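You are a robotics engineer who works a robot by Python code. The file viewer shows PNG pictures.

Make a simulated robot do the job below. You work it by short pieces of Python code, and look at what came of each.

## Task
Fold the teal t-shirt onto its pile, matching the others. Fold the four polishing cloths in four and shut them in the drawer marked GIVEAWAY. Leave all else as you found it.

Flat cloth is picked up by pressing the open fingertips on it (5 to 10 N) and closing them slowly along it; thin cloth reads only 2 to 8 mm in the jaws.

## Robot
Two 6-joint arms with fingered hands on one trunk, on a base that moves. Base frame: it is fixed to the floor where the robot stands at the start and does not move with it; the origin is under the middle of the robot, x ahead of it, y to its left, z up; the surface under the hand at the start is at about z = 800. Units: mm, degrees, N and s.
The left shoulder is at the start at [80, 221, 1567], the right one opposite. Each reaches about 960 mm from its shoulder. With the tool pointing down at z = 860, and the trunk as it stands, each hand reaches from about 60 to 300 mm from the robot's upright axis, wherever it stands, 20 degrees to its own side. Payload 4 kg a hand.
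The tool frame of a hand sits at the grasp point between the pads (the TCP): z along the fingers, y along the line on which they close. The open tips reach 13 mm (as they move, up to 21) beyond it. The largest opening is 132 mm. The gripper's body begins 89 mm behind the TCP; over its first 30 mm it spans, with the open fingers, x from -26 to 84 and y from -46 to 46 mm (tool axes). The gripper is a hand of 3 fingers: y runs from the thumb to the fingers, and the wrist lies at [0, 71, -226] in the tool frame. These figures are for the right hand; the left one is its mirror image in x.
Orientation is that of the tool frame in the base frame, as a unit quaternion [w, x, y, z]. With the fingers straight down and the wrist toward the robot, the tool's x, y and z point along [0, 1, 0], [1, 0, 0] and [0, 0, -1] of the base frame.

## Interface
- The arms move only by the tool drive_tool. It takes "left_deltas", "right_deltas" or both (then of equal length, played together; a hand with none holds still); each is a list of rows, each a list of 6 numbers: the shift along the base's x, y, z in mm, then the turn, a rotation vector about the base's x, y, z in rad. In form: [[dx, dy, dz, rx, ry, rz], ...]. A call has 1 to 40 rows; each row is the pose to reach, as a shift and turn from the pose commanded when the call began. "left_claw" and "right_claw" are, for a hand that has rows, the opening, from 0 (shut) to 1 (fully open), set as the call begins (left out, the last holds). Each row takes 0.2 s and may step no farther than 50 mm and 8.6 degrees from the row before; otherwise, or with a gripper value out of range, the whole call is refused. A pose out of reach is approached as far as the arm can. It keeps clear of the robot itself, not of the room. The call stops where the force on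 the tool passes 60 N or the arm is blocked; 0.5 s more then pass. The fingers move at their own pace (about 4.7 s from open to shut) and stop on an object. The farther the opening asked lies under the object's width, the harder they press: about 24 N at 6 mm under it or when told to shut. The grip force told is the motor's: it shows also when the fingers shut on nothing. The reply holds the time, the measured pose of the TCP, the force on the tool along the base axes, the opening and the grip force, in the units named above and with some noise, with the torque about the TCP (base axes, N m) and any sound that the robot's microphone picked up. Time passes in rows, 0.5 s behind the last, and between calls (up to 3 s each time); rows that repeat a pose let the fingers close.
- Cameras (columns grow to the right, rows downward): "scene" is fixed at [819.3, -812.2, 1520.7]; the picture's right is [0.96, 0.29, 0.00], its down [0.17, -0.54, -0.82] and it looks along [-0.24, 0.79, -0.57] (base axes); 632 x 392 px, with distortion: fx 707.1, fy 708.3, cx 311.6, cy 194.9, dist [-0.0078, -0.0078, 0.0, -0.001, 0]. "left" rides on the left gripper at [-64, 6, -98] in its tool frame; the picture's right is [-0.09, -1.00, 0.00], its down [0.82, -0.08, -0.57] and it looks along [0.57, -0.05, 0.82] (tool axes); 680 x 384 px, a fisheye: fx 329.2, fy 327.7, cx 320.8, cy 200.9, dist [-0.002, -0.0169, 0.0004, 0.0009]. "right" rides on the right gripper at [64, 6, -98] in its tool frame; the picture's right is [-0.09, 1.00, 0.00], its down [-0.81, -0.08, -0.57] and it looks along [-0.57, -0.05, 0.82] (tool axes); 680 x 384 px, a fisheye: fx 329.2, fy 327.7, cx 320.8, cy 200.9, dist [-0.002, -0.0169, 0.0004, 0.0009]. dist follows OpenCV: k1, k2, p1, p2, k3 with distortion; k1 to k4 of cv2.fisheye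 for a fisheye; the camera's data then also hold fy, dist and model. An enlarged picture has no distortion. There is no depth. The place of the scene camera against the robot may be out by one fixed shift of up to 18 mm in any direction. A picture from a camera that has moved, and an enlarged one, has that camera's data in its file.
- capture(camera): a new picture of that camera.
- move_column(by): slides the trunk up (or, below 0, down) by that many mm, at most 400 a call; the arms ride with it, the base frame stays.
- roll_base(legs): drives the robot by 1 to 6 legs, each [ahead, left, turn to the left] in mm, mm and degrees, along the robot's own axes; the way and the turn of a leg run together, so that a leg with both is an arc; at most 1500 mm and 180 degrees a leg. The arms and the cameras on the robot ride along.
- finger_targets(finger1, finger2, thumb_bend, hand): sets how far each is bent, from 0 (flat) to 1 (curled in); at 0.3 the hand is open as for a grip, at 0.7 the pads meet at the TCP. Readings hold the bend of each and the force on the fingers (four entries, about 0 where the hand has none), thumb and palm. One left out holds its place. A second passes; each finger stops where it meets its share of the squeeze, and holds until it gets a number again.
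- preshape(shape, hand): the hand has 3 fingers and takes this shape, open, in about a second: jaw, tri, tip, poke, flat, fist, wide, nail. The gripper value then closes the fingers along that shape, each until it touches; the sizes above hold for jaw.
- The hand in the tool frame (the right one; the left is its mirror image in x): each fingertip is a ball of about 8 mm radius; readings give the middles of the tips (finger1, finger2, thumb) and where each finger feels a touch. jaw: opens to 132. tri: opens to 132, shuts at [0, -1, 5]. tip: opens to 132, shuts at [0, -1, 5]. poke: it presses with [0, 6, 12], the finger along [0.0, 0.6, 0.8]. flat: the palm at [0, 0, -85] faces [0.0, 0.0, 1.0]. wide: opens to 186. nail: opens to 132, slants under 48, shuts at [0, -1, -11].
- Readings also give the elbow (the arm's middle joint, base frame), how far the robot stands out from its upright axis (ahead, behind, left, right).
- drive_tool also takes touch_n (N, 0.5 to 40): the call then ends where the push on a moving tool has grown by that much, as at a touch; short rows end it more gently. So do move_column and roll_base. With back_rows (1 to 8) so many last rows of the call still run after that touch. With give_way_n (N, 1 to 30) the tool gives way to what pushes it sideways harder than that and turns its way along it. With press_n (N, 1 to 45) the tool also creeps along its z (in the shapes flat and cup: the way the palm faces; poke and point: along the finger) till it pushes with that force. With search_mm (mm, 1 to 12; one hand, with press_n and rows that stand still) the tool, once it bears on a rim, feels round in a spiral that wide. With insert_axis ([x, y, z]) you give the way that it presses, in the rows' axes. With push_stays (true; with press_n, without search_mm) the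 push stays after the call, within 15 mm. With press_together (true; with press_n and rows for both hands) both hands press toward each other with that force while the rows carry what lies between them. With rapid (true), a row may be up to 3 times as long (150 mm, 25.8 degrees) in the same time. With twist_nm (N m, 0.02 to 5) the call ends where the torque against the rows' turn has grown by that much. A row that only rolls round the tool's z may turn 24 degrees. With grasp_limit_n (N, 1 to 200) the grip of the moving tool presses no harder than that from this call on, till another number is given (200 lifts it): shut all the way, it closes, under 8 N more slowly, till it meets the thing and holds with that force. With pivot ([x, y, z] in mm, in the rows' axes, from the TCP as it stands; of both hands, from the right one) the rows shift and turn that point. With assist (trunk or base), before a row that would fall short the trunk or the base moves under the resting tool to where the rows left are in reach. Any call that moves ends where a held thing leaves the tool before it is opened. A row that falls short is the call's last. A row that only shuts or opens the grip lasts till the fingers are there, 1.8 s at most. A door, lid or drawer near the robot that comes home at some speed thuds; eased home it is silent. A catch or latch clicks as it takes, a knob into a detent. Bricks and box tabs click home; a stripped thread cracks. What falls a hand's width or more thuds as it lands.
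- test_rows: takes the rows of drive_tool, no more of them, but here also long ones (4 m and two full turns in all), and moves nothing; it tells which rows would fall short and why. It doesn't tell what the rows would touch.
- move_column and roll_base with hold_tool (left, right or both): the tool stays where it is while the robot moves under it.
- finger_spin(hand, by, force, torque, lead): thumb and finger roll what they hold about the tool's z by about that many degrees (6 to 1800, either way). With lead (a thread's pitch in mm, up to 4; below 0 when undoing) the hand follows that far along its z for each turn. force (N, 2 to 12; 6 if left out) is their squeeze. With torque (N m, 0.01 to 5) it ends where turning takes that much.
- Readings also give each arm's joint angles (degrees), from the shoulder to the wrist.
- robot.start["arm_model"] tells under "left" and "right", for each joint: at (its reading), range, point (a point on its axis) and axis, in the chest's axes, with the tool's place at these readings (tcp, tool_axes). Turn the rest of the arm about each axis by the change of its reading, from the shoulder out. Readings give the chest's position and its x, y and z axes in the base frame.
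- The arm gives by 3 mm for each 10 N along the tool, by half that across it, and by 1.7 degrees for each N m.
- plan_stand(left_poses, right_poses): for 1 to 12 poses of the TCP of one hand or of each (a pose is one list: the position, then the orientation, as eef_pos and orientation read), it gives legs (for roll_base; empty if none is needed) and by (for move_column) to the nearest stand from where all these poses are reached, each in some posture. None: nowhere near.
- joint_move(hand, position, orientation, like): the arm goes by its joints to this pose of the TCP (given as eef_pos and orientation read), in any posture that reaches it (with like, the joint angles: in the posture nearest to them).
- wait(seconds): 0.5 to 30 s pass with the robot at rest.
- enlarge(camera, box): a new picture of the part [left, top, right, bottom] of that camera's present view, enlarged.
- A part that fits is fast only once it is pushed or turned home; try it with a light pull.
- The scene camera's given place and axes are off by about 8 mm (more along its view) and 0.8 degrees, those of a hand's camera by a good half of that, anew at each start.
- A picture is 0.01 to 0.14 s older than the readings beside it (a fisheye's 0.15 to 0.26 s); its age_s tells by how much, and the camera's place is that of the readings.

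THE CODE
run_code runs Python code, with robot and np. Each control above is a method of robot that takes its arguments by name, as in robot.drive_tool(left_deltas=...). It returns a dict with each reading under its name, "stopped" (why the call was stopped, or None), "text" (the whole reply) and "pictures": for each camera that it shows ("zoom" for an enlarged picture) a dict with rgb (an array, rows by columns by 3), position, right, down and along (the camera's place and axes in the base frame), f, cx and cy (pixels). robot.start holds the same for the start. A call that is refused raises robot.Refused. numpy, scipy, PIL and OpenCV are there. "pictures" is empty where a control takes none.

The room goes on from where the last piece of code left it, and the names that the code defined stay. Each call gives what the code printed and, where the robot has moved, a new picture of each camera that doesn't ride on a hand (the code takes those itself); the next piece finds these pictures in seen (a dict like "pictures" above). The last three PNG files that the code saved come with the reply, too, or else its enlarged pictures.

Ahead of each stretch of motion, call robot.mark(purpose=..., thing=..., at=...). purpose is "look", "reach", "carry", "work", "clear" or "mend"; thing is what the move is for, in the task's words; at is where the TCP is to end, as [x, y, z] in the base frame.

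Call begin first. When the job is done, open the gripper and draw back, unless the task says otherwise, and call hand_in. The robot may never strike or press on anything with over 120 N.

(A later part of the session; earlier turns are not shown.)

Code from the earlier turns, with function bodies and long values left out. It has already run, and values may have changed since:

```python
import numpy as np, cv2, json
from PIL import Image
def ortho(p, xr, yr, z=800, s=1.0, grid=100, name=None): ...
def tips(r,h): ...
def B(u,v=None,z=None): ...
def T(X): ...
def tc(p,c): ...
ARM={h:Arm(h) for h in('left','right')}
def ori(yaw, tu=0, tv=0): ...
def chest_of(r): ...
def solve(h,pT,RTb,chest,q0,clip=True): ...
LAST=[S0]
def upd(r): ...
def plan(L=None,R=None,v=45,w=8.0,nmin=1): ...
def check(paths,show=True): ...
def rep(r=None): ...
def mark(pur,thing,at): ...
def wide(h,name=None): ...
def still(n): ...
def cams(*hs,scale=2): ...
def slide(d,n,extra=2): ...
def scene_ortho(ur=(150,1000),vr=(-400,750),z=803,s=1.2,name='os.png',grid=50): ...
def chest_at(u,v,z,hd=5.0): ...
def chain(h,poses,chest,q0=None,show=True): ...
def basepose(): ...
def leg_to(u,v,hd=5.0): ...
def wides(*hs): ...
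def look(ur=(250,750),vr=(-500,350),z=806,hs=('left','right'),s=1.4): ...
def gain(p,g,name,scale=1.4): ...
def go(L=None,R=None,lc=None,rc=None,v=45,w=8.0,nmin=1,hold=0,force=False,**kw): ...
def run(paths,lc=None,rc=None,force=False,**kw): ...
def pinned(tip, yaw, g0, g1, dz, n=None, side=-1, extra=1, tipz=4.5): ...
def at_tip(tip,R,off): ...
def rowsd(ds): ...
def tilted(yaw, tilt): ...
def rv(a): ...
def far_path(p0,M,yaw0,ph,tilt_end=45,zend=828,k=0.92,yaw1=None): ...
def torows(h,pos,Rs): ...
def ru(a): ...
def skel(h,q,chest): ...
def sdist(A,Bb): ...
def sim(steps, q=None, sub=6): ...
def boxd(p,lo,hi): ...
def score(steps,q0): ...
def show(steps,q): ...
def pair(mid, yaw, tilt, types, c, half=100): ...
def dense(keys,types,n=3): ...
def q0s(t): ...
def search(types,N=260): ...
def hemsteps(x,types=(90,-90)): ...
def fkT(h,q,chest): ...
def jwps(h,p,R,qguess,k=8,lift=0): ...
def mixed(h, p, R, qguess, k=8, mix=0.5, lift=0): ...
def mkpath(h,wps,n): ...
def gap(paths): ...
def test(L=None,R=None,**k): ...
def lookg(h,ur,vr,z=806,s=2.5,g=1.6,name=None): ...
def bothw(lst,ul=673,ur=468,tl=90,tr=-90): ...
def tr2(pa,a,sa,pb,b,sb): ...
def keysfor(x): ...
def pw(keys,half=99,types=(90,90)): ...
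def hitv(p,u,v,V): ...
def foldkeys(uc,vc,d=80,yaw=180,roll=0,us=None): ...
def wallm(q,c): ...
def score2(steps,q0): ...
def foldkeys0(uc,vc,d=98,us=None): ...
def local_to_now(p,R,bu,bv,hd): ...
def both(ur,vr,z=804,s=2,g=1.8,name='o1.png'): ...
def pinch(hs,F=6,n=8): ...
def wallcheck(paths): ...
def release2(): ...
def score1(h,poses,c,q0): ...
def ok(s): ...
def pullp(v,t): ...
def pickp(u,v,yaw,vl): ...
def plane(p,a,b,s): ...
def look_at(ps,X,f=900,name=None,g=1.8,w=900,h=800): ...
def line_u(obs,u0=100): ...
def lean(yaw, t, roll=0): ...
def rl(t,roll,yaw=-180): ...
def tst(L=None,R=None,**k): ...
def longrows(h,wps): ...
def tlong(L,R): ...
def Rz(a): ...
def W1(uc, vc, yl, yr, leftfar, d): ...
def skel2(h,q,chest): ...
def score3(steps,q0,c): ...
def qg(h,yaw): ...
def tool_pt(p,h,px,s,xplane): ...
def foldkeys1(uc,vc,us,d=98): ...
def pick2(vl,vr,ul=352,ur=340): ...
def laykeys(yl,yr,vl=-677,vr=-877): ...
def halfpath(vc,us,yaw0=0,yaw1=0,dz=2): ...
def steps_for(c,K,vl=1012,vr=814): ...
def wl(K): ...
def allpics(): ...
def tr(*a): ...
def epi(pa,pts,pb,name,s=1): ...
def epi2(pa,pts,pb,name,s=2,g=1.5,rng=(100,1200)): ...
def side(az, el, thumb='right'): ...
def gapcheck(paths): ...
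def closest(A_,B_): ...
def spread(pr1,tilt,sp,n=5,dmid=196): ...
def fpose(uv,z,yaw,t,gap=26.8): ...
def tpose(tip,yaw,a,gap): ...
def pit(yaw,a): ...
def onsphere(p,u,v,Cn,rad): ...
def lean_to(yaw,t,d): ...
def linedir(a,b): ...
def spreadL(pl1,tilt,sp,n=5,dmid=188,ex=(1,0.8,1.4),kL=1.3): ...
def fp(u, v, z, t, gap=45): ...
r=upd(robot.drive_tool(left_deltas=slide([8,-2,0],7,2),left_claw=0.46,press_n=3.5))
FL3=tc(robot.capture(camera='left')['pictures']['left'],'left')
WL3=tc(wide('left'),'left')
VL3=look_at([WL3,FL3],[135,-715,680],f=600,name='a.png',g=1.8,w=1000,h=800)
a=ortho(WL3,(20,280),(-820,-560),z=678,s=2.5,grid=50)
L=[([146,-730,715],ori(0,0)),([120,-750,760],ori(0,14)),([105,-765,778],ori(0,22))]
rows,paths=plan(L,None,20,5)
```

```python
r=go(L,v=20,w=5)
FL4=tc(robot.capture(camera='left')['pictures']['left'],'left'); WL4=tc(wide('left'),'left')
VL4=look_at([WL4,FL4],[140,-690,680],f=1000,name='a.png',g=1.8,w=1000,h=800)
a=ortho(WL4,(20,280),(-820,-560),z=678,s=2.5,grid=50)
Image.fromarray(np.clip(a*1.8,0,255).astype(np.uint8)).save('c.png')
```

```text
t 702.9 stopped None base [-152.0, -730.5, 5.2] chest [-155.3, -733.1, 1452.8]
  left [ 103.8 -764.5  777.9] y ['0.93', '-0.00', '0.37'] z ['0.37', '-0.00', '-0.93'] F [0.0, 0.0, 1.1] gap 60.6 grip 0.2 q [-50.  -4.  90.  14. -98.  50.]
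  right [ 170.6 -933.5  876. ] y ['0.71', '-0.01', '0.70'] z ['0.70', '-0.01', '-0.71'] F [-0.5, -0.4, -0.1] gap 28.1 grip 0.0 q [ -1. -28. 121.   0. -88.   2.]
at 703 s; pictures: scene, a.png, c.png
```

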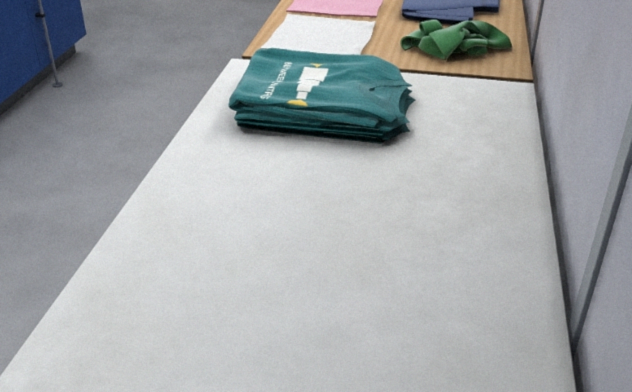

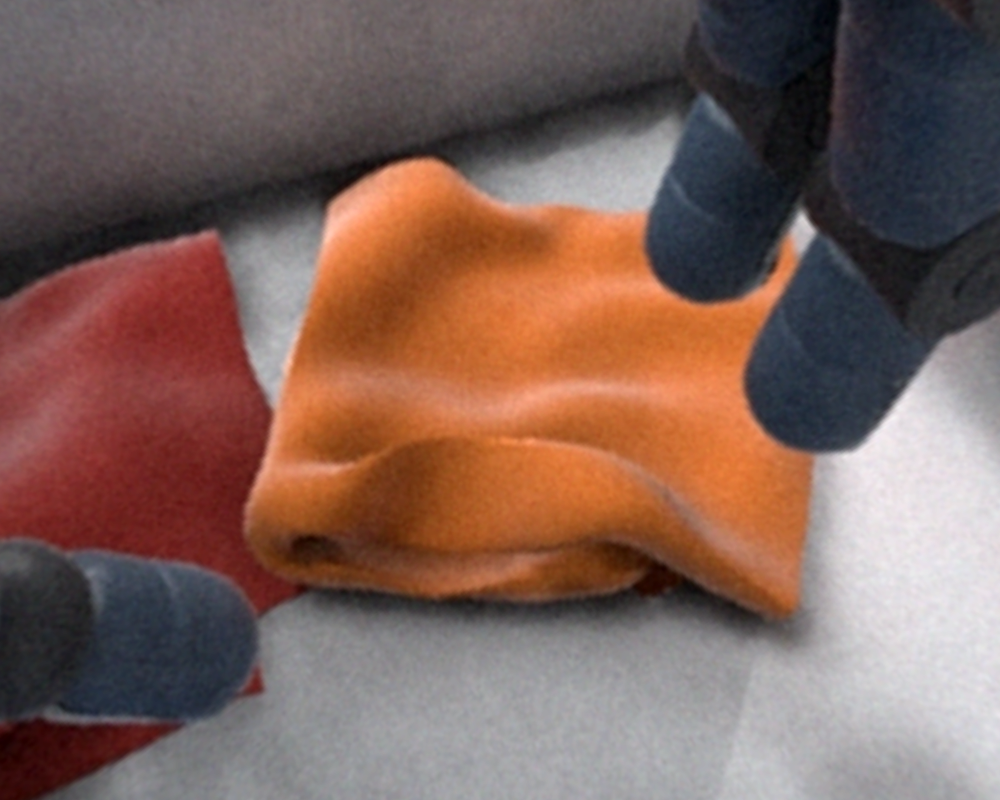

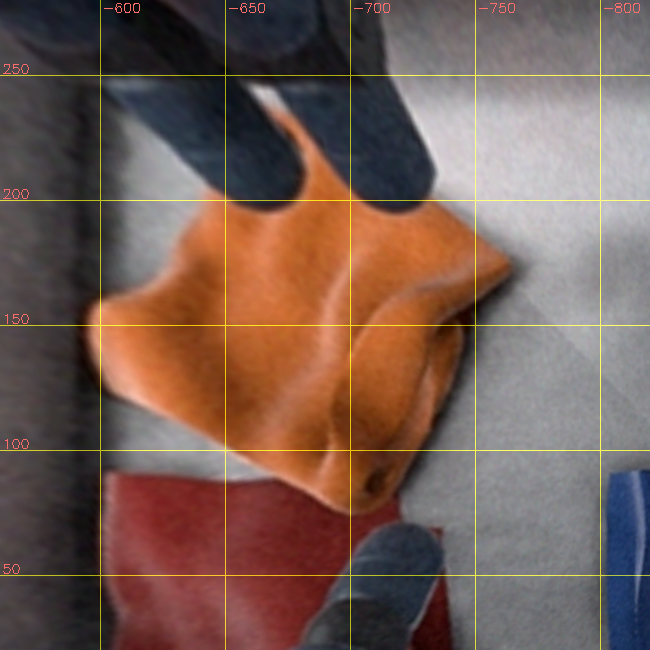

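```python
tr((VL3,675,131),(VL4,428,158)); tr((VL3,508,117),(VL4,217,232)); tr((VL3,219,385),(VL4,262,692))
FR=tc(robot.capture(camera='right')['pictures']['right'],'right'); WR=tc(wide('right'),'right')
VR=look_at([WR],[150,-725,680],f=1100,name='b.png',g=2.0,w=1000,h=800)
look_at([WL4,FL4],[135,-725,685],f=2000,name='a.png',g=1.8,w=1000,h=800);
```

```text
[ 146.7 -625.5  700.9] [1.2 1.2]
[  91.  -612.9  686.3] [0.2 0.2]
[  67.9 -732.6  669.9] [0.7 0.7]
at 703 s; pictures: b.png, a.png
```

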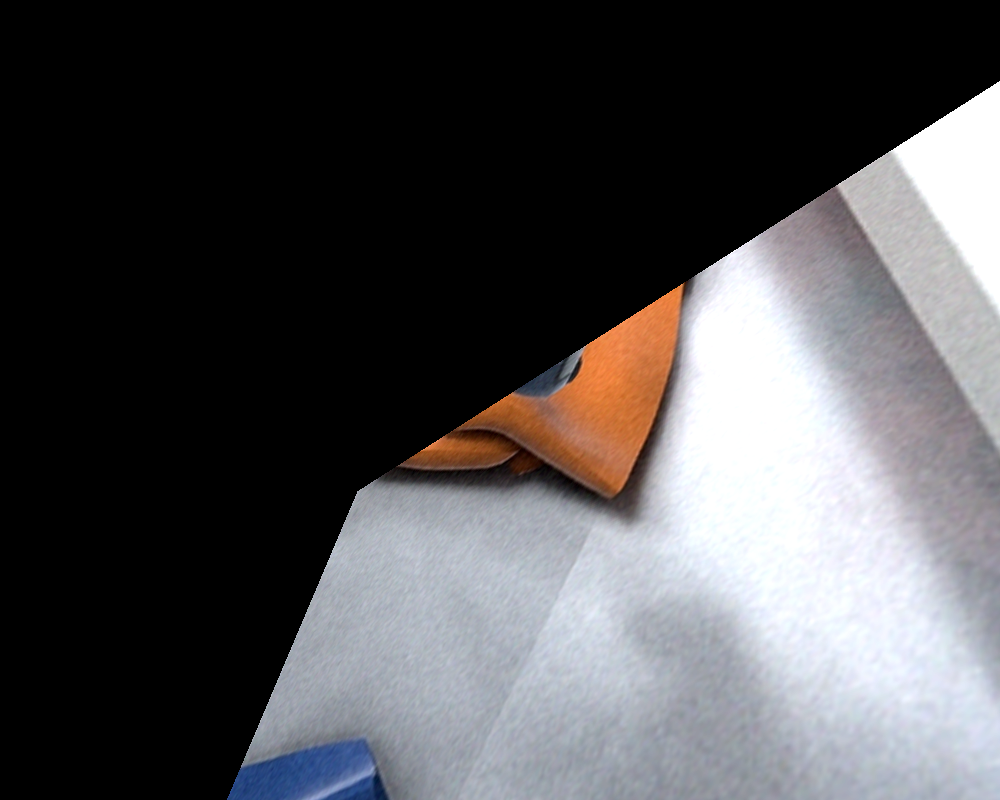

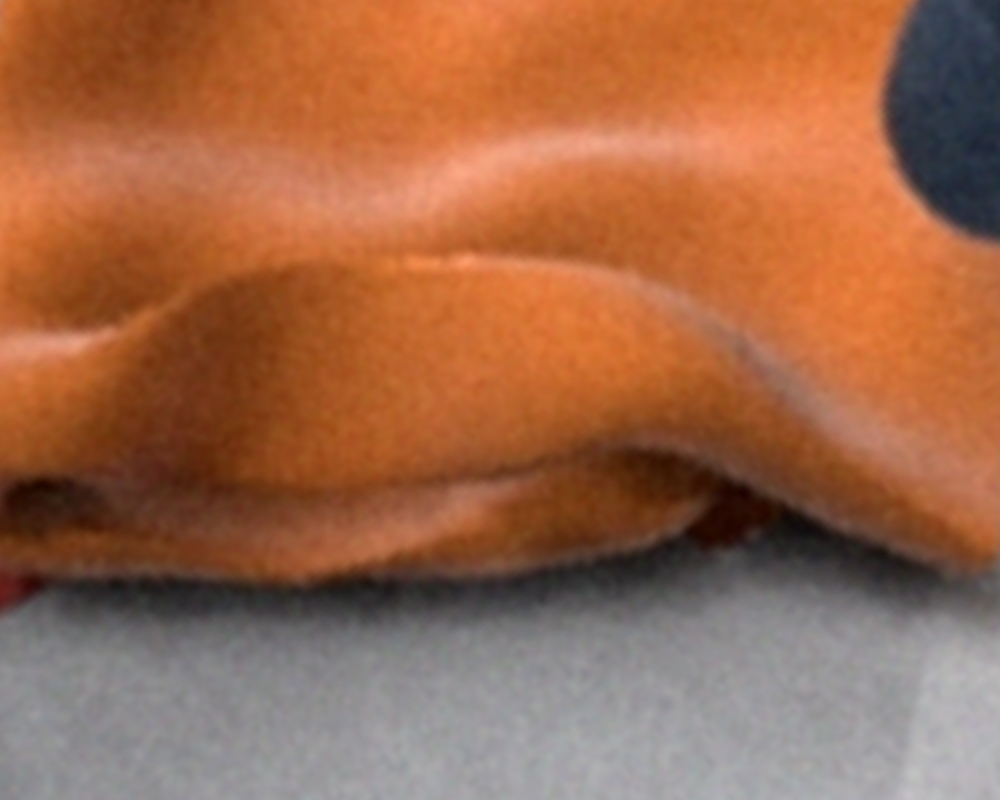

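```python
L=[([118,-720,770],ori(-35,15)),([130,-680,745],ori(-85,4)),([134,-670,725],ori(-102,0)),([134,-670,696],ori(-102,0))]
rows,paths=plan(L,None,25,8.3); check(paths); print(gapcheck(paths)); print(tst(L,None,v=25,w=8.3))
chain('left',[(np.array([134,-670,688]),ori(-102)),(np.array([138,-682,688]),ori(-74))],chest_of(LAST[0]),q0=np.array([-40,10,50,-30,-70,-60.]))
```

```text
left n 15 max err 0 min margin 2 q min [ -49.   -3.   67.  -34. -113.  -56.] max [-43.   2.  89.  13. -92.  47.] end [-43.   2.  67. -33. -92. -53.]
29.9609392319676
every row is in reach
   left [ 134 -670  688] [-43.   3.  64. -33. -90. -52.] e 0 m 25 elbow [-101. -535. 1081.] wrist [ 119. -739.  914.]
   left [ 138 -682  688] [ -40.    9.   56.  -21. -100.  -31.] e 0 m 15 elbow [ -68. -559. 1089.] wrist [ 157. -750.  914.]
at 703 s; pictures: scene
```

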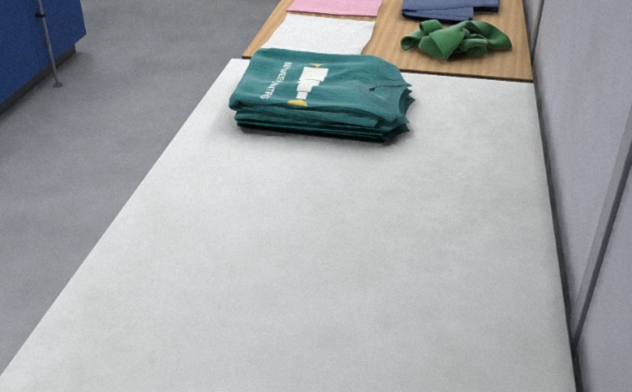

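```python
mark('mend','orange polishing cloth',[134,-670,688])
r=go(L[:3],v=25,w=8.3)
FL5=tc(robot.capture(camera='left')['pictures']['left'],'left'); WL5=tc(wide('left'),'left')
VL5=look_at([WL5,FL5],[145,-675,685],f=600,name='a.png',g=1.8,w=1000,h=800)
a=ortho(WL5,(20,280),(-820,-560),z=695,s=2.5,grid=50)
Image.fromarray(np.clip(a*1.8,0,255).astype(np.uint8)).save('c.png')
print([T(x).round() for x in tips(r,'left')])
```

```text
t 706.3 stopped None base [-152.0, -730.5, 5.2] chest [-155.0, -733.0, 1452.9]
  left [ 134.9 -670.1  724.5] y ['-0.21', '-0.98', '-0.00'] z ['-0.00', '0.00', '-1.00'] F [-0.4, 0.2, 0.7] gap 60.6 grip 0.0 q [-43.  -0.  75. -34. -97. -56.]
  right [ 170.7 -933.5  875.9] y ['0.71', '-0.01', '0.70'] z ['0.70', '-0.01', '-0.71'] F [-0.7, -0.5, 0.1] gap 28.1 grip 0.1 q [ -1. -28. 121.   0. -88.   2.]
[array([ 115., -705.,  720.]), array([ 139., -710.,  719.]), array([ 143., -632.,  720.])]
at 706 s; pictures: scene, a.png, c.png
```

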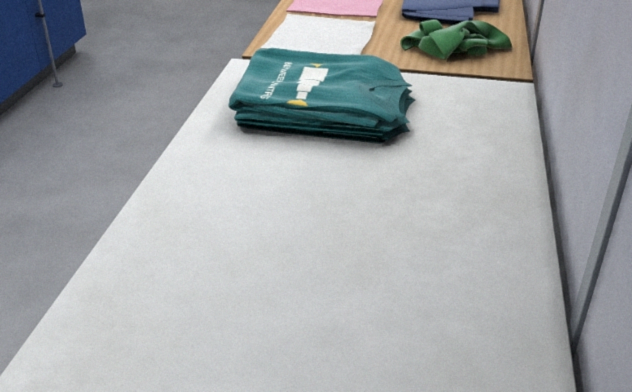

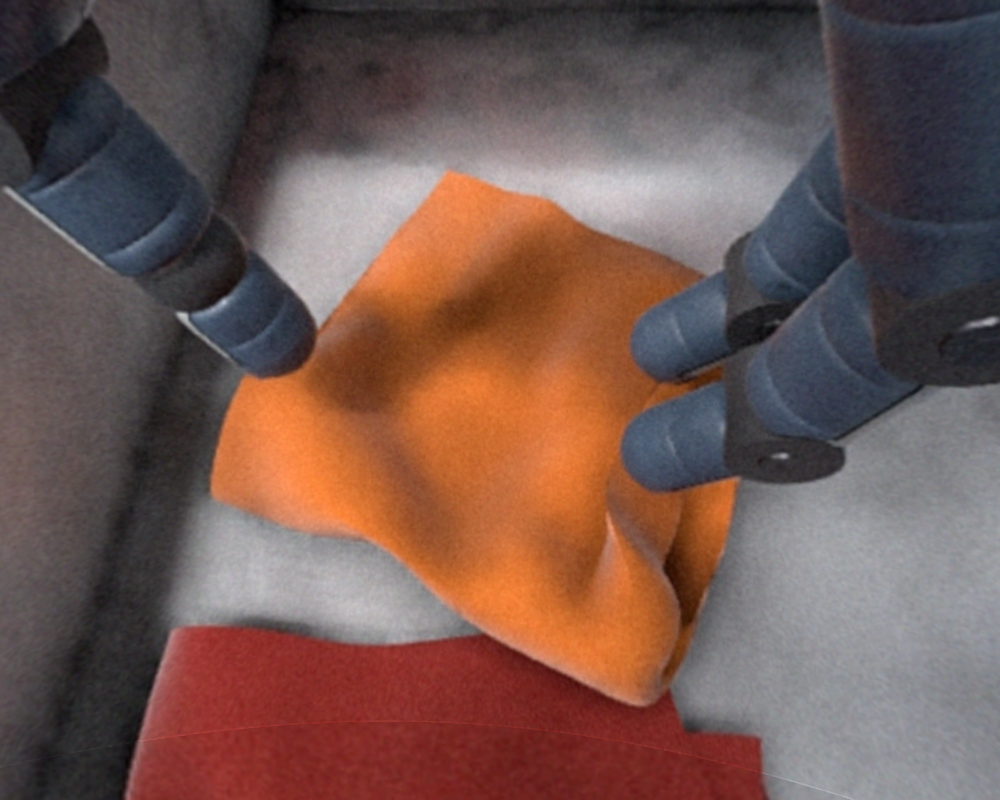

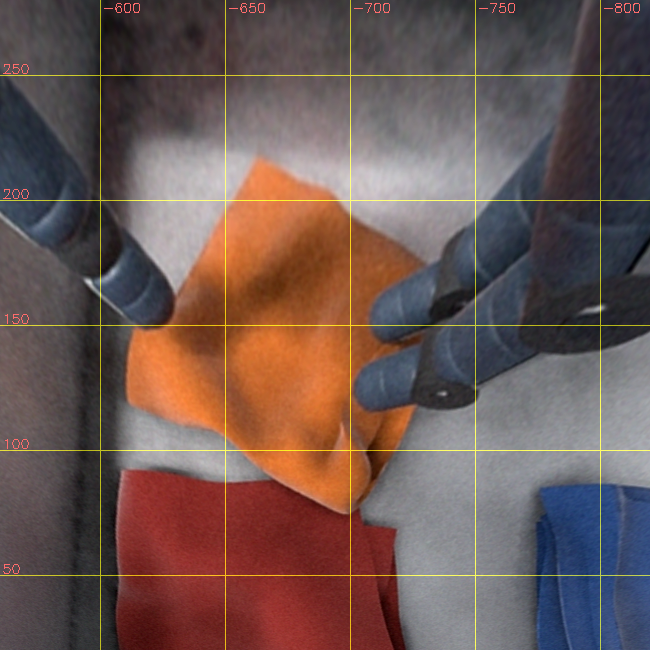

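```python
r=go([([134,-671,693],ori(-102,0))],v=10,w=5,touch_n=4)
r=upd(robot.drive_tool(left_deltas=still(5),press_n=5)); rep(r)
n=7; d=B([6,-12,0]); rows=[list(map(float,np.r_[d*min(1,(i+1)/n),0,0,np.radians(28)*min(1,(i+1)/n)])) for i in range(n+1)]
r=upd(robot.drive_tool(left_deltas=rows,press_n=4.5)); rep(r)
FL5=tc(robot.capture(camera='left')['pictures']['left'],'left'); WL5=tc(wide('left'),'left')
VL5=look_at([WL5,FL5],[155,-680,678],f=500,name='a.png',g=1.8,w=1000,h=800)
```

```text
t 708.1 stopped None base [-152.0, -730.5, 5.2] chest [-155.0, -733.1, 1452.9]
  left [ 133.8 -671.1  692.7] y ['-0.22', '-0.98', '0.00'] z ['-0.00', '-0.00', '-1.00'] F [0.2, 0.6, 0.3] gap 60.6 grip 0.0 q [-43.   2.  67. -33. -92. -53.]
  right [ 170.7 -933.6  875.8] y ['0.71', '-0.01', '0.70'] z ['0.70', '-0.01', '-0.71'] F [-0.6, -0.4, 0.1] gap 28.1 grip 0.1 q [ -1. -28. 121.   0. -88.   2.]
t 709.6 stopped None base [-152.0, -730.5, 5.2] chest [-155.3, -733.0, 1452.9]
  left [ 133.4 -671.5  687.1] y ['-0.22', '-0.98', '0.00'] z ['-0.00', '-0.00', '-1.00'] F [0.2, 0.4, 3.2] gap 60.8 grip 0.1 q [-44.   2.  65. -33. -90. -52.]
  right [ 170.5 -933.5  875.9] y ['0.71', '-0.01', '0.70'] z ['0.70', '-0.01', '-0.71'] F [-0.7, -0.7, -0.1] gap 28.1 grip 0.0 q [ -1. -28. 121.   0. -88.   2.]
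t 711.6 stopped None base [-152.0, -730.5, 5.2] chest [-155.2, -733.2, 1452.9]
  left [ 139.7 -683.3  687. ] y ['0.27', '-0.96', '0.01'] z ['0.00', '-0.01', '-1.00'] F [-0.7, 0.8, 4.6] gap 60.6 grip 0.1 q [ -41.    9.   57.  -21. -100.  -31.]
  right [ 170.5 -933.6  875.9] y ['0.71', '-0.01', '0.70'] z ['0.70', '-0.01', '-0.71'] F [-0.5, -0.5, -0.5] gap 28.1 grip 0.1 q [ -1. -28. 121.   0. -88.   2.]
at 712 s; pictures: scene, a.png
```

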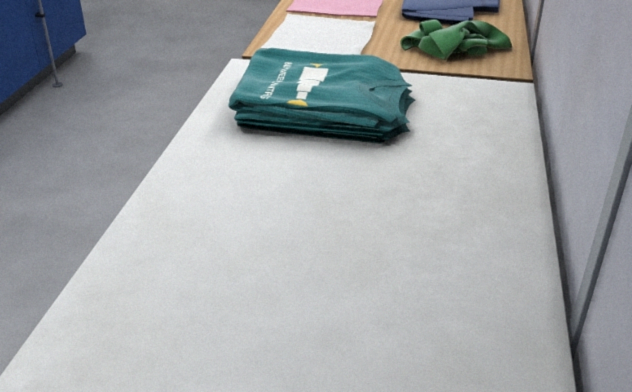

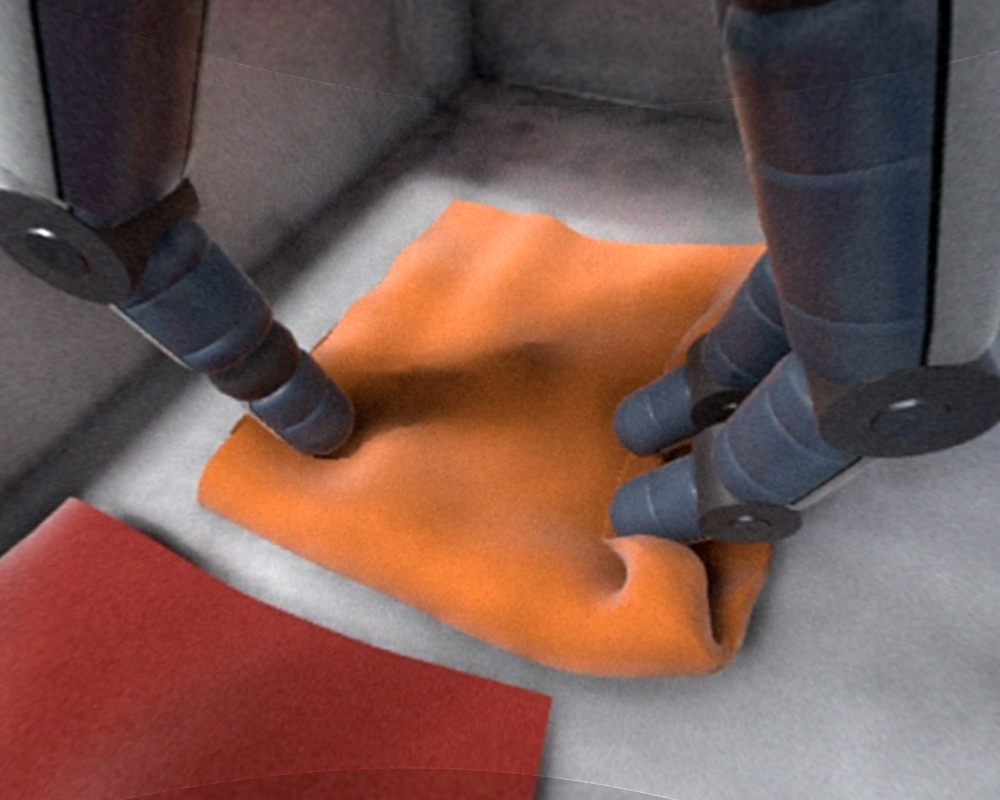

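```python
mark('clear','orange polishing cloth',[176,-494,876])
L=[([138,-683,715],ori(-72,3)),([125,-672,765],ori(-55,14)),([120,-655,800],ori(-38,24))]
rows,paths=plan(L,None,25,7); check(paths); print(gapcheck(paths))
r=go(L,lc=0.27,v=25,w=7)
FL6=tc(robot.capture(camera='left')['pictures']['left'],'left'); WL6=tc(wide('left'),'left')
VL6=look_at([WL6,FL6],[160,-685,680],f=1100,name='a.png',g=1.8,w=1000,h=800)
a=ortho(WL6,(-60,280),(-980,-560),z=680,s=2.2,grid=50)
Image.fromarray(np.clip(a*1.8,0,255).astype(np.uint8)).save('c.png')
FR=tc(robot.capture(camera='right')['pictures']['right'],'right'); WR=tc(wide('right'),'right')
VR=look_at([WR],[150,-725,680],f=1100,name='b.png',g=2.0,w=1000,h=800)
```

```text
left n 9 max err 0 min margin 3 q min [ -43.  -12.   62.  -21. -112.  -30.] max [ -41.    7.  100.  -12. -102.    8.] end [ -42.  -12.  100.  -12. -110.    8.]
49.69573764422893
t 713.8 stopped None base [-152.0, -730.5, 5.2] chest [-155.7, -732.7, 1452.9]
  left [ 119.8 -654.8  798.9] y ['0.72', '-0.62', '0.32'] z ['0.40', '-0.00', '-0.91'] F [-0.4, -0.2, 1.1] gap 34.4 grip 0.1 q [ -43.  -12.  100.  -11. -110.    8.]
  right [ 170.3 -933.3  876.1] y ['0.71', '-0.01', '0.70'] z ['0.70', '-0.01', '-0.71'] F [-0.8, -0.4, -0.1] gap 28.1 grip 0.0 q [ -1. -28. 121.   0. -88.   2.]
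at 714 s; pictures: scene, a.png, c.png, b.png
```

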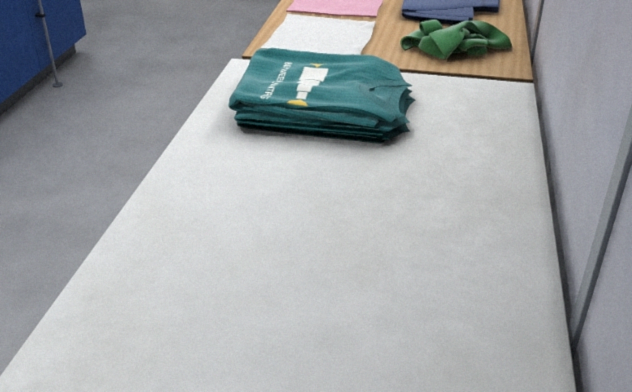

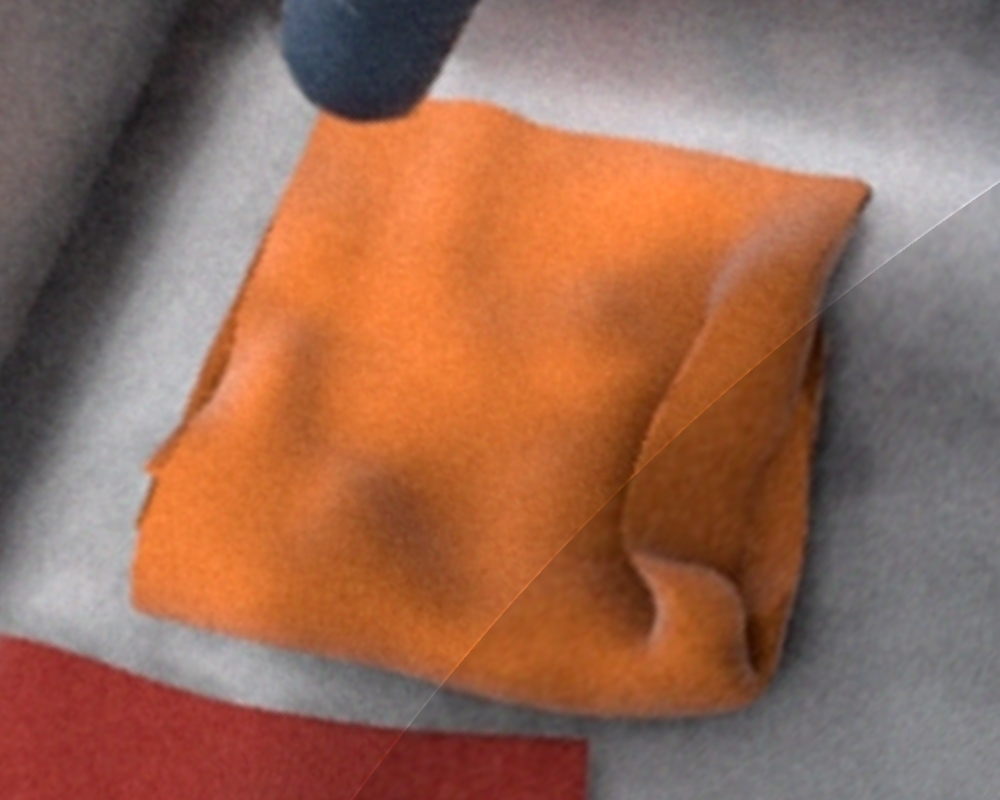

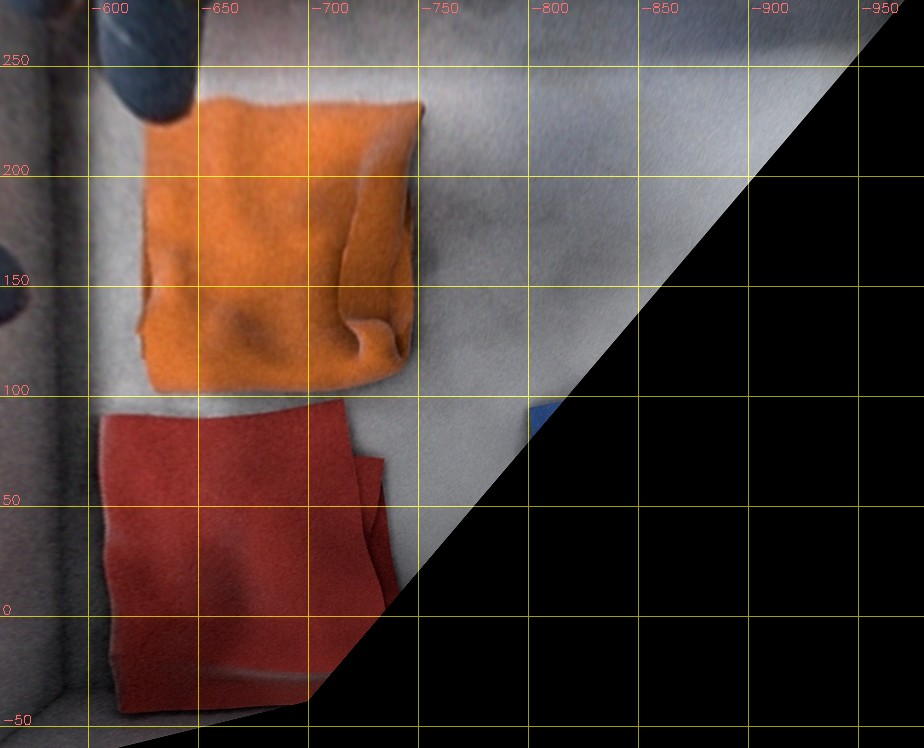

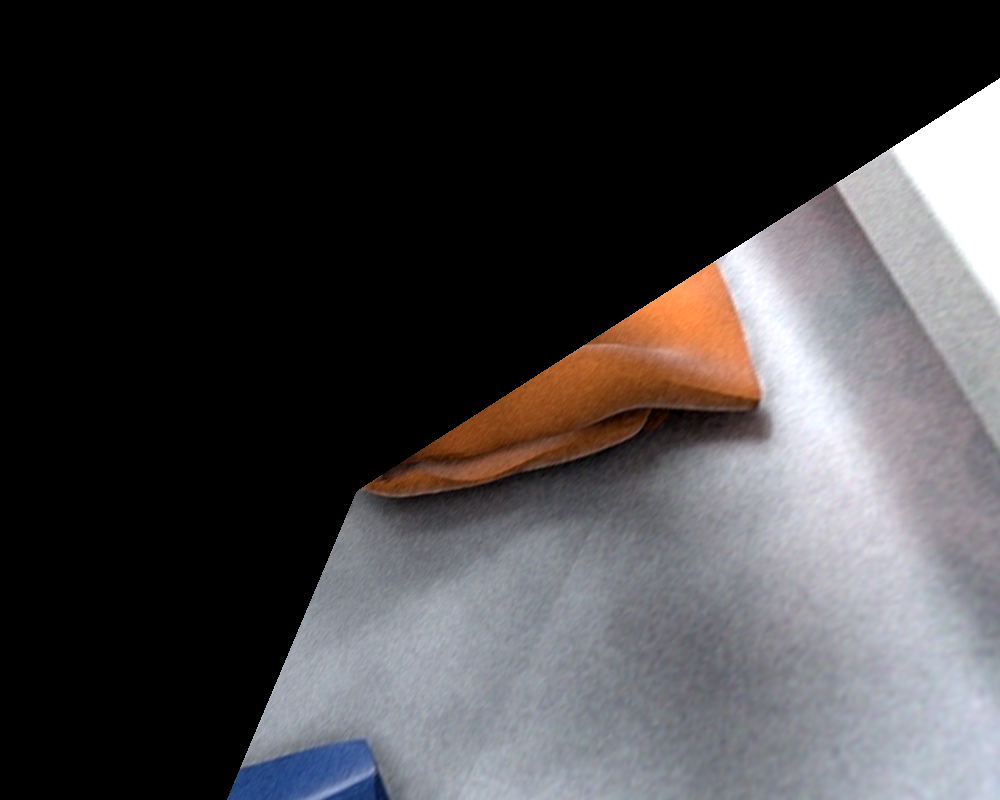

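```python
VP=look_at([WR,FR],[680,-850,810],f=2200,name='a.png',g=1.8,w=1000,h=600)
for cz in (1453,1515):
  for bu,bv in ((58,-415),(100,-420),(140,-425)):
    c=chest_at(bu,bv,cz)
    for yw in (0,-45,45,90,135):
        q,e=solve('right',np.array([630,-790,815.]),ori(yw),c,np.array([20,30,40,0,-100,-20+ -yw*1.]))
        print(cz,bu,yw,q.round(),round(e),round(ARM['right'].margin(q)))
```

```text
1453 58 0 [  15.   45.   21.  -10. -105.  -14.] 0 10
1453 58 -45 [  20.   42.   27.   16. -105.   24.] 0 10
1453 58 45 [  11.   32.   44.  -33. -100.  -55.] 0 15
1453 58 90 [ 10.  21.  63. -40. -79. -93.] 0 36
1453 58 135 [  13.   13.   74.  -25.  -54. -139.] 0 33
1453 100 0 [  16.   30.   48.  -11. -116.  -17.] 4 -1
1453 100 -45 [  22.   29.   50.   16. -116.   26.] 0 -1
1453 100 45 [  11.   23.   60.  -34. -105.  -58.] 0 10
1453 100 90 [ 10.  13.  74. -40. -81. -96.] 0 34
1453 100 135 [  14.    6.   83.  -24.  -56. -141.] 0 31
1453 140 0 [  17.   21.   62.  -12. -116.  -19.] 31 -1
1453 140 -45 [  23.   21.   63.   16. -116.   26.] 24 -1
1453 140 45 [  11.   15.   71.  -34. -108.  -61.] 0 7
1453 140 90 [ 10.   6.  82. -40. -83. -97.] 0 32
1453 140 135 [  14.   -1.   91.  -23.  -56. -142.] 0 30
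1515 58 0 [ 15.  46.  10.  -9. -94. -12.] 34 8
1515 58 -45 [ 20.  46.  10.  15. -92.  20.] 31 8
1515 58 45 [ 11.  37.  25. -32. -87. -47.] 10 23
1515 58 90 [ 10.  25.  44. -43. -69. -84.] 0 42
1515 58 135 [  13.   16.   59.  -29.  -44. -132.] 0 40
1515 100 0 [ 16.  42.  15. -10. -96. -13.] 4 13
1515 100 -45 [ 22.  43.  13.  15. -93.  19.] 0 11
1515 100 45 [ 11.  28.  40. -32. -93. -50.] 0 22
1515 100 90 [ 10.  16.  59. -42. -72. -88.] 0 43
1515 100 135 [  14.    8.   70.  -28.  -46. -135.] 0 37
1515 140 0 [  17.   26.   43.  -11. -108.  -16.] 0 7
1515 140 -45 [  23.   25.   44.   15. -107.   22.] 0 8
1515 140 45 [ 11.  19.  55. -33. -97. -54.] 0 18
1515 140 90 [ 10.   9.  69. -41. -74. -90.] 0 41
1515 140 135 [  15.    1.   78.  -27.  -47. -137.] 0 35
at 714 s; pictures: a.png
```

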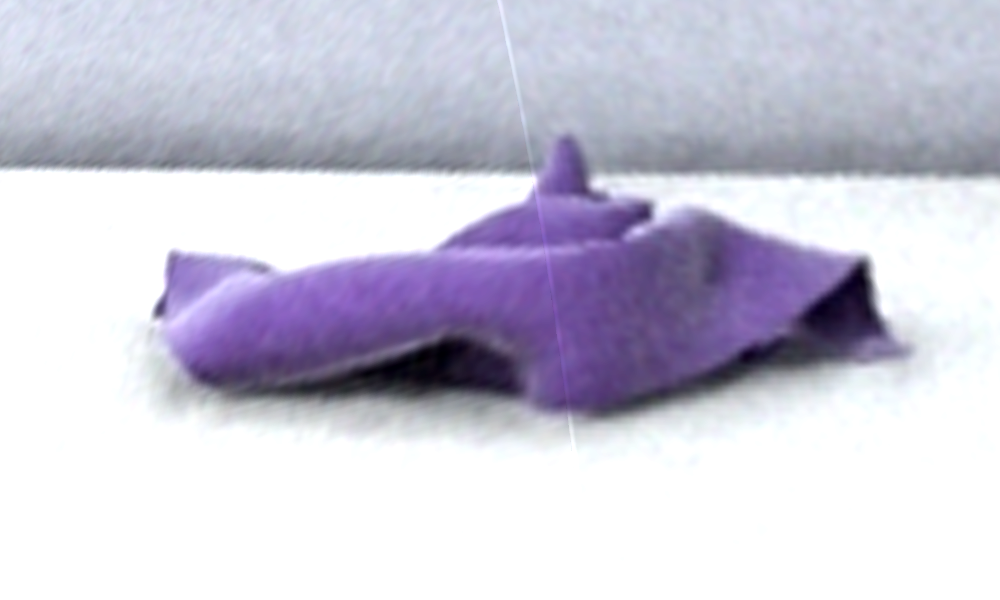

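```python
L=[([140,-590,850],ori(-18,37)),([176,-500,880],ori(0,45))]
rows,paths=plan(L,None,35,7); check(paths)
r=go(L,v=35,w=7)
mark('reach','purple polishing cloth',[450,-635,876])
(bu,bv),hd=basepose(); l1=leg_to(bu+10,-415,5.0); print(bu,bv,hd,l1)
r=upd(robot.roll_base(legs=[l1,[60-(bu+10),0,0]])); rep(r); print(basepose()); print(r['text'][:300])
```

```text
left n 9 max err 0 min margin 5 q min [ -42.  -27.  101.  -11. -110.    1.] max [ -1. -13. 121.  -0. -89.  15.] end [ -1. -27. 121.  -0. -89.   1.]
t 716.1 stopped None base [-152.0, -730.6, 5.2] chest [-155.7, -732.5, 1452.9]
  left [ 176.3 -500.2  880.3] y ['0.71', '0.00', '0.70'] z ['0.70', '0.00', '-0.71'] F [-0.3, -0.2, 1.8] gap 34.4 grip 0.0 q [ -2. -27. 122.  -0. -90.   2.]
  right [ 170.2 -933.2  876.1] y ['0.71', '-0.01', '0.70'] z ['0.70', '-0.01', '-0.71'] F [-0.4, -0.7, 0.0] gap 28.1 grip 0.0 q [ -1. -28. 121.   0. -88.   2.]
-215.09757976138442 -714.5721735281853 5.2 [10.522841923626123, 299.55441605259506, -0.20000000000000018]
t 720.2 stopped None base [85.1, -413.2, 4.2] chest [87.6, -412.4, 1452.8]
  left [ 449.4 -209.3  879.9] y ['0.71', '-0.01', '0.70'] z ['0.70', '-0.01', '-0.71'] F [0.0, -0.1, 2.2] gap 34.4 grip 0.1 q [ -2. -27. 122.  -0. -90.   2.]
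  right [ 435.9 -642.7  875.6] y ['0.71', '-0.02', '0.70'] z ['0.70', '-0.02', '-0.71'] F [-0.8, -0.9, 0.3] gap 28.1 grip 0.1 q [ -1. -28. 121.   0. -88.   2.]
(array([  48.8, -419. ]), 4.2)
t: 720.2
left_eef_pos: [465.9, -169.3, 879.9]
left_orientation: [0.258, 0.63, 0.678, 0.278]
left_ft_force: [0.0, -0.1, 2.2]
left_wrist_torque: [-0.05, 0.17, -0.05]
left_finger_gap: 34.4
left_gripper_force: 0.1
left_shape: jaw
left_bend: [0.6, 0.6, 0.6]
left_finger forces: [0.0, 0.0, 0.0, 0.0, 0.1, 0
at 720 s; pictures: scene
```

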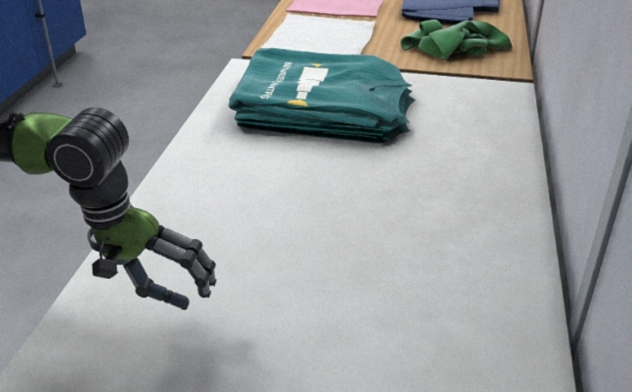

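```python
FR=tc(robot.capture(camera='right')['pictures']['right'],'right'); WR=tc(wide('right'),'right')
VP1=look_at([WR,FR],[680,-850,810],f=1800,name='a.png',g=1.6,w=1000,h=700)
```

```text
at 720 s; pictures: a.png
```

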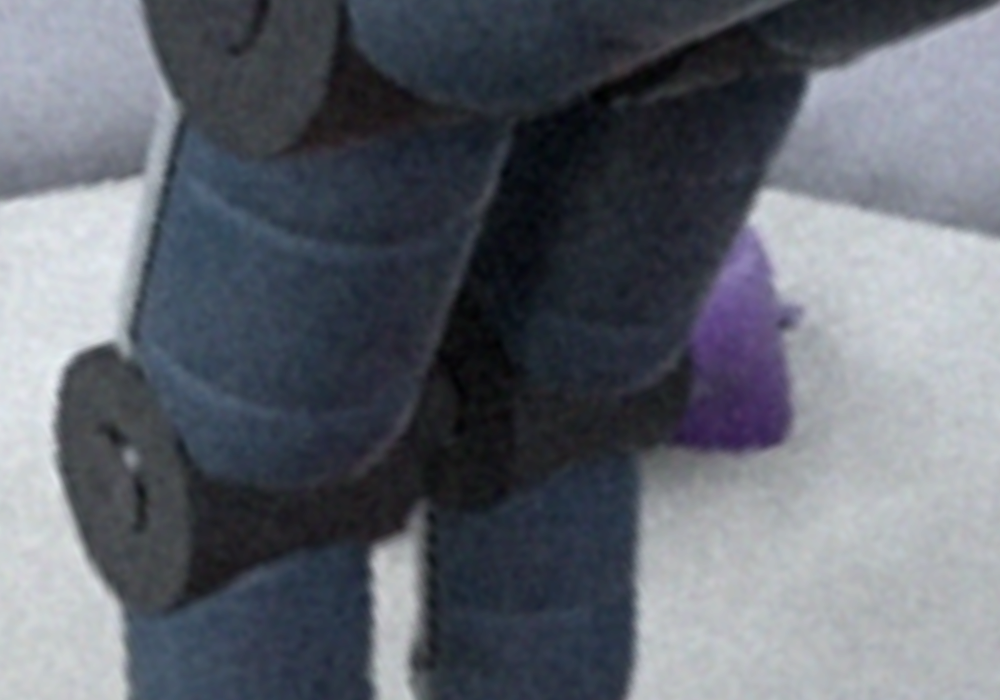

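```python
R=[([540,-720,895],ori(0,36)),([590,-765,890],ori(0,24))]
rows,paths=plan(None,R,35,6); check(paths); print(wallcheck(paths))
mark('reach','purple polishing cloth',[630,-790,815])
r=go(R=R,v=35,w=6)
FR=tc(robot.capture(camera='right')['pictures']['right'],'right'); WR=tc(wide('right'),'right')
VP2=look_at([WR,FR],[675,-835,810],f=1100,name='a.png',g=1.6,w=1000,h=800)
a=ortho(WR,(560,820),(-1000,-700),z=806,s=3,grid=50); Image.fromarray(np.clip(a*1.6,0,255).astype(np.uint8)).save('c.png')
```

```text
right n 8 max err 4 min margin -1 q min [   1.  -25.   89.   -5. -116.  -17.] max [ 15.  12. 120.   0. -91.  -0.] end [  15.   12.   89.   -5. -116.  -17.]
290
right n 8 max err 4 min margin -1 q min [   1.  -25.   89.   -5. -116.  -17.] max [ 15.  12. 120.   0. -91.  -0.] end [  15.   12.   89.   -5. -116.  -17.]
right hand would fall short: row 8 (row 8: joint 5 at its end (1 is at the shoulder); short by 11.0 mm and 3.0 degrees; the last pose is in reach with the trunk moved by 50.0 mm; with assist the robot looks for a place from which the rows are in reach)
Traceback (most recent call last):
  File "code328", line 5, in <module>
    r=go(R=R,v=35,w=6)
  File "code34", line 7, in go
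    check(paths); print('\n'.join(l for l in t.split('\n') if 'fingertips at' not in l)); raise Exception('not in reach; nothing moved')
                                                                                          ^^^^^^^^^^^^^^^^^^^^^^^^^^^^^^^^^^^^^^^^^^^^^^
Exception: not in reach; nothing moved
at 720 s; pictures: scene
```

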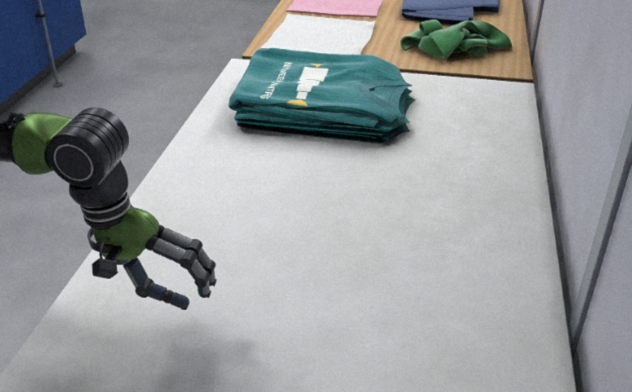

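```python
R=[([540,-720,888],ori(0,38)),([595,-765,880],ori(0,28))]
rows,paths=plan(None,R,35,6); check(paths)
r=go(R=R,v=35,w=6)
FR=tc(robot.capture(camera='right')['pictures']['right'],'right'); WR=tc(wide('right'),'right')
VP2=look_at([WR,FR],[675,-835,810],f=1100,name='a.png',g=1.6,w=1000,h=800)
a=ortho(WR,(560,820),(-1000,-700),z=806,s=3,grid=50); Image.fromarray(np.clip(a*1.6,0,255).astype(np.uint8)).save('c.png')
```

```text
right n 8 max err 0 min margin 4 q min [   1.  -25.   90.   -4. -111.  -17.] max [ 15.  10. 120.   0. -91.  -0.] end [  15.   10.   90.   -4. -111.  -17.]
t 722.2 stopped None base [85.0, -413.2, 4.1] chest [87.5, -412.9, 1452.9]
  left [ 448.7 -209.6  880.2] y ['0.71', '-0.01', '0.70'] z ['0.70', '-0.01', '-0.71'] F [-0.3, -0.1, 2.4] gap 34.4 grip 0.1 q [ -2. -27. 122.  -0. -90.   2.]
  right [ 594.7 -765.4  879.5] y ['0.88', '0.00', '0.47'] z ['0.47', '0.00', '-0.88'] F [-1.1, -0.5, 0.0] gap 28.1 grip 0.0 q [  15.    9.   91.   -3. -112.  -18.]
at 722 s; pictures: scene, a.png, c.png
```

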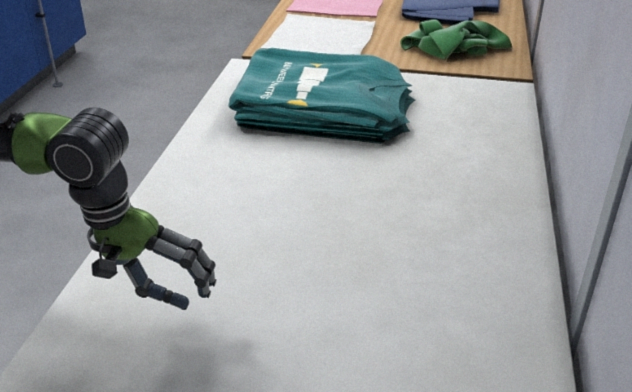

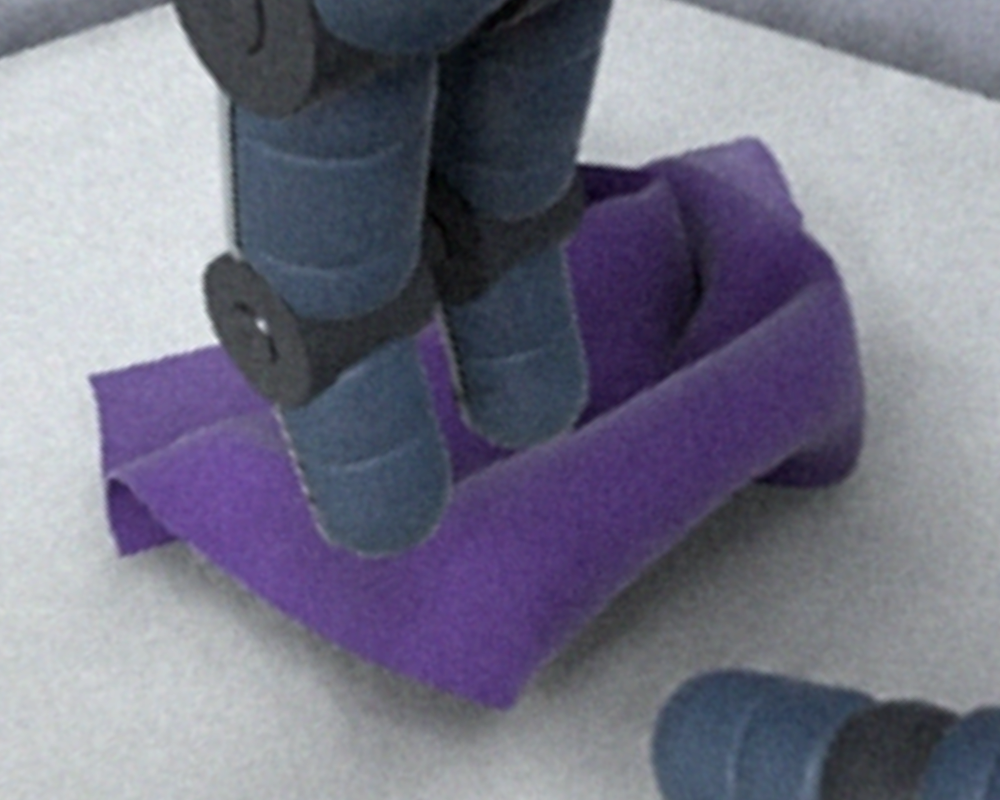

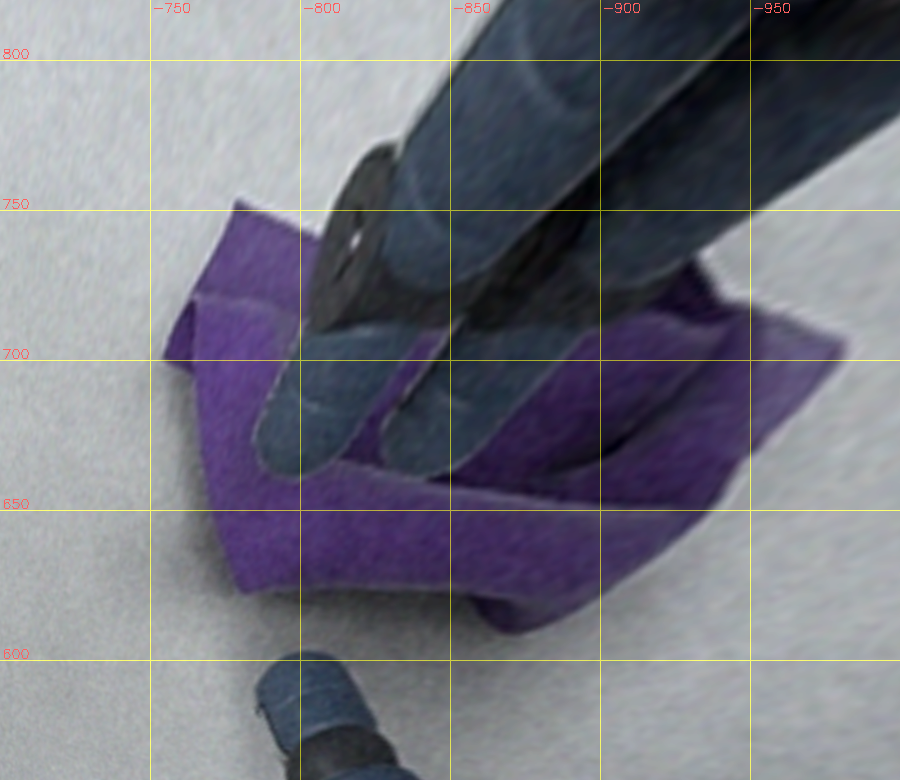

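```python
def gam(im,g=0.55): return (255*(im/255.)**g).astype(np.uint8)
Image.fromarray(gam(VP['rgb'][200:480,120:700])).resize((1160,560),Image.LANCZOS).save('b.png')
# sharper view: average several frames
Fs=[robot.capture(camera='right')['pictures']['right'] for _ in range(6)]
Fa=dict(Fs[0]); Fa['rgb']=np.mean([f['rgb'] for f in Fs],0).astype(np.uint8); Fa=tc(Fa,'right')
V=look_at([Fa],[650,-800,808],f=1700,g=1.0,w=1100,h=750); Image.fromarray(gam(V['rgb'],0.6)).save('a.png')
print(tr((VP,205,383),(VP2,510,708)))
print(tr((VP,450,335),(VP2,750,478)))
c=chest_of(LAST[0])
for yw in (-45,-60,-75,-90):
    q,e=solve('right',np.array([641,-797,814.]),ori(yw),c,np.array([20,30,40,20,-100,40.])); print(yw,q.round(),round(e),round(ARM['right'].margin(q)))
```

```text
[ 622.1 -780.6  803.5] [1.8 1.8]
[ 622.1 -780.6  803.5]
[ 616.2 -841.6  818.6] [2.3 2.3]
[ 616.2 -841.6  818.6]
-45 [ 19.  51.  10.  16. -97.  22.] 14 8
-60 [ 20.  48.  14.  24. -95.  34.] 5 12
-75 [ 22.  41.  28.  31. -95.  48.] 0 20
-90 [ 23.  35.  39.  36. -92.  62.] 0 23
at 722 s; pictures: b.png, a.png
```

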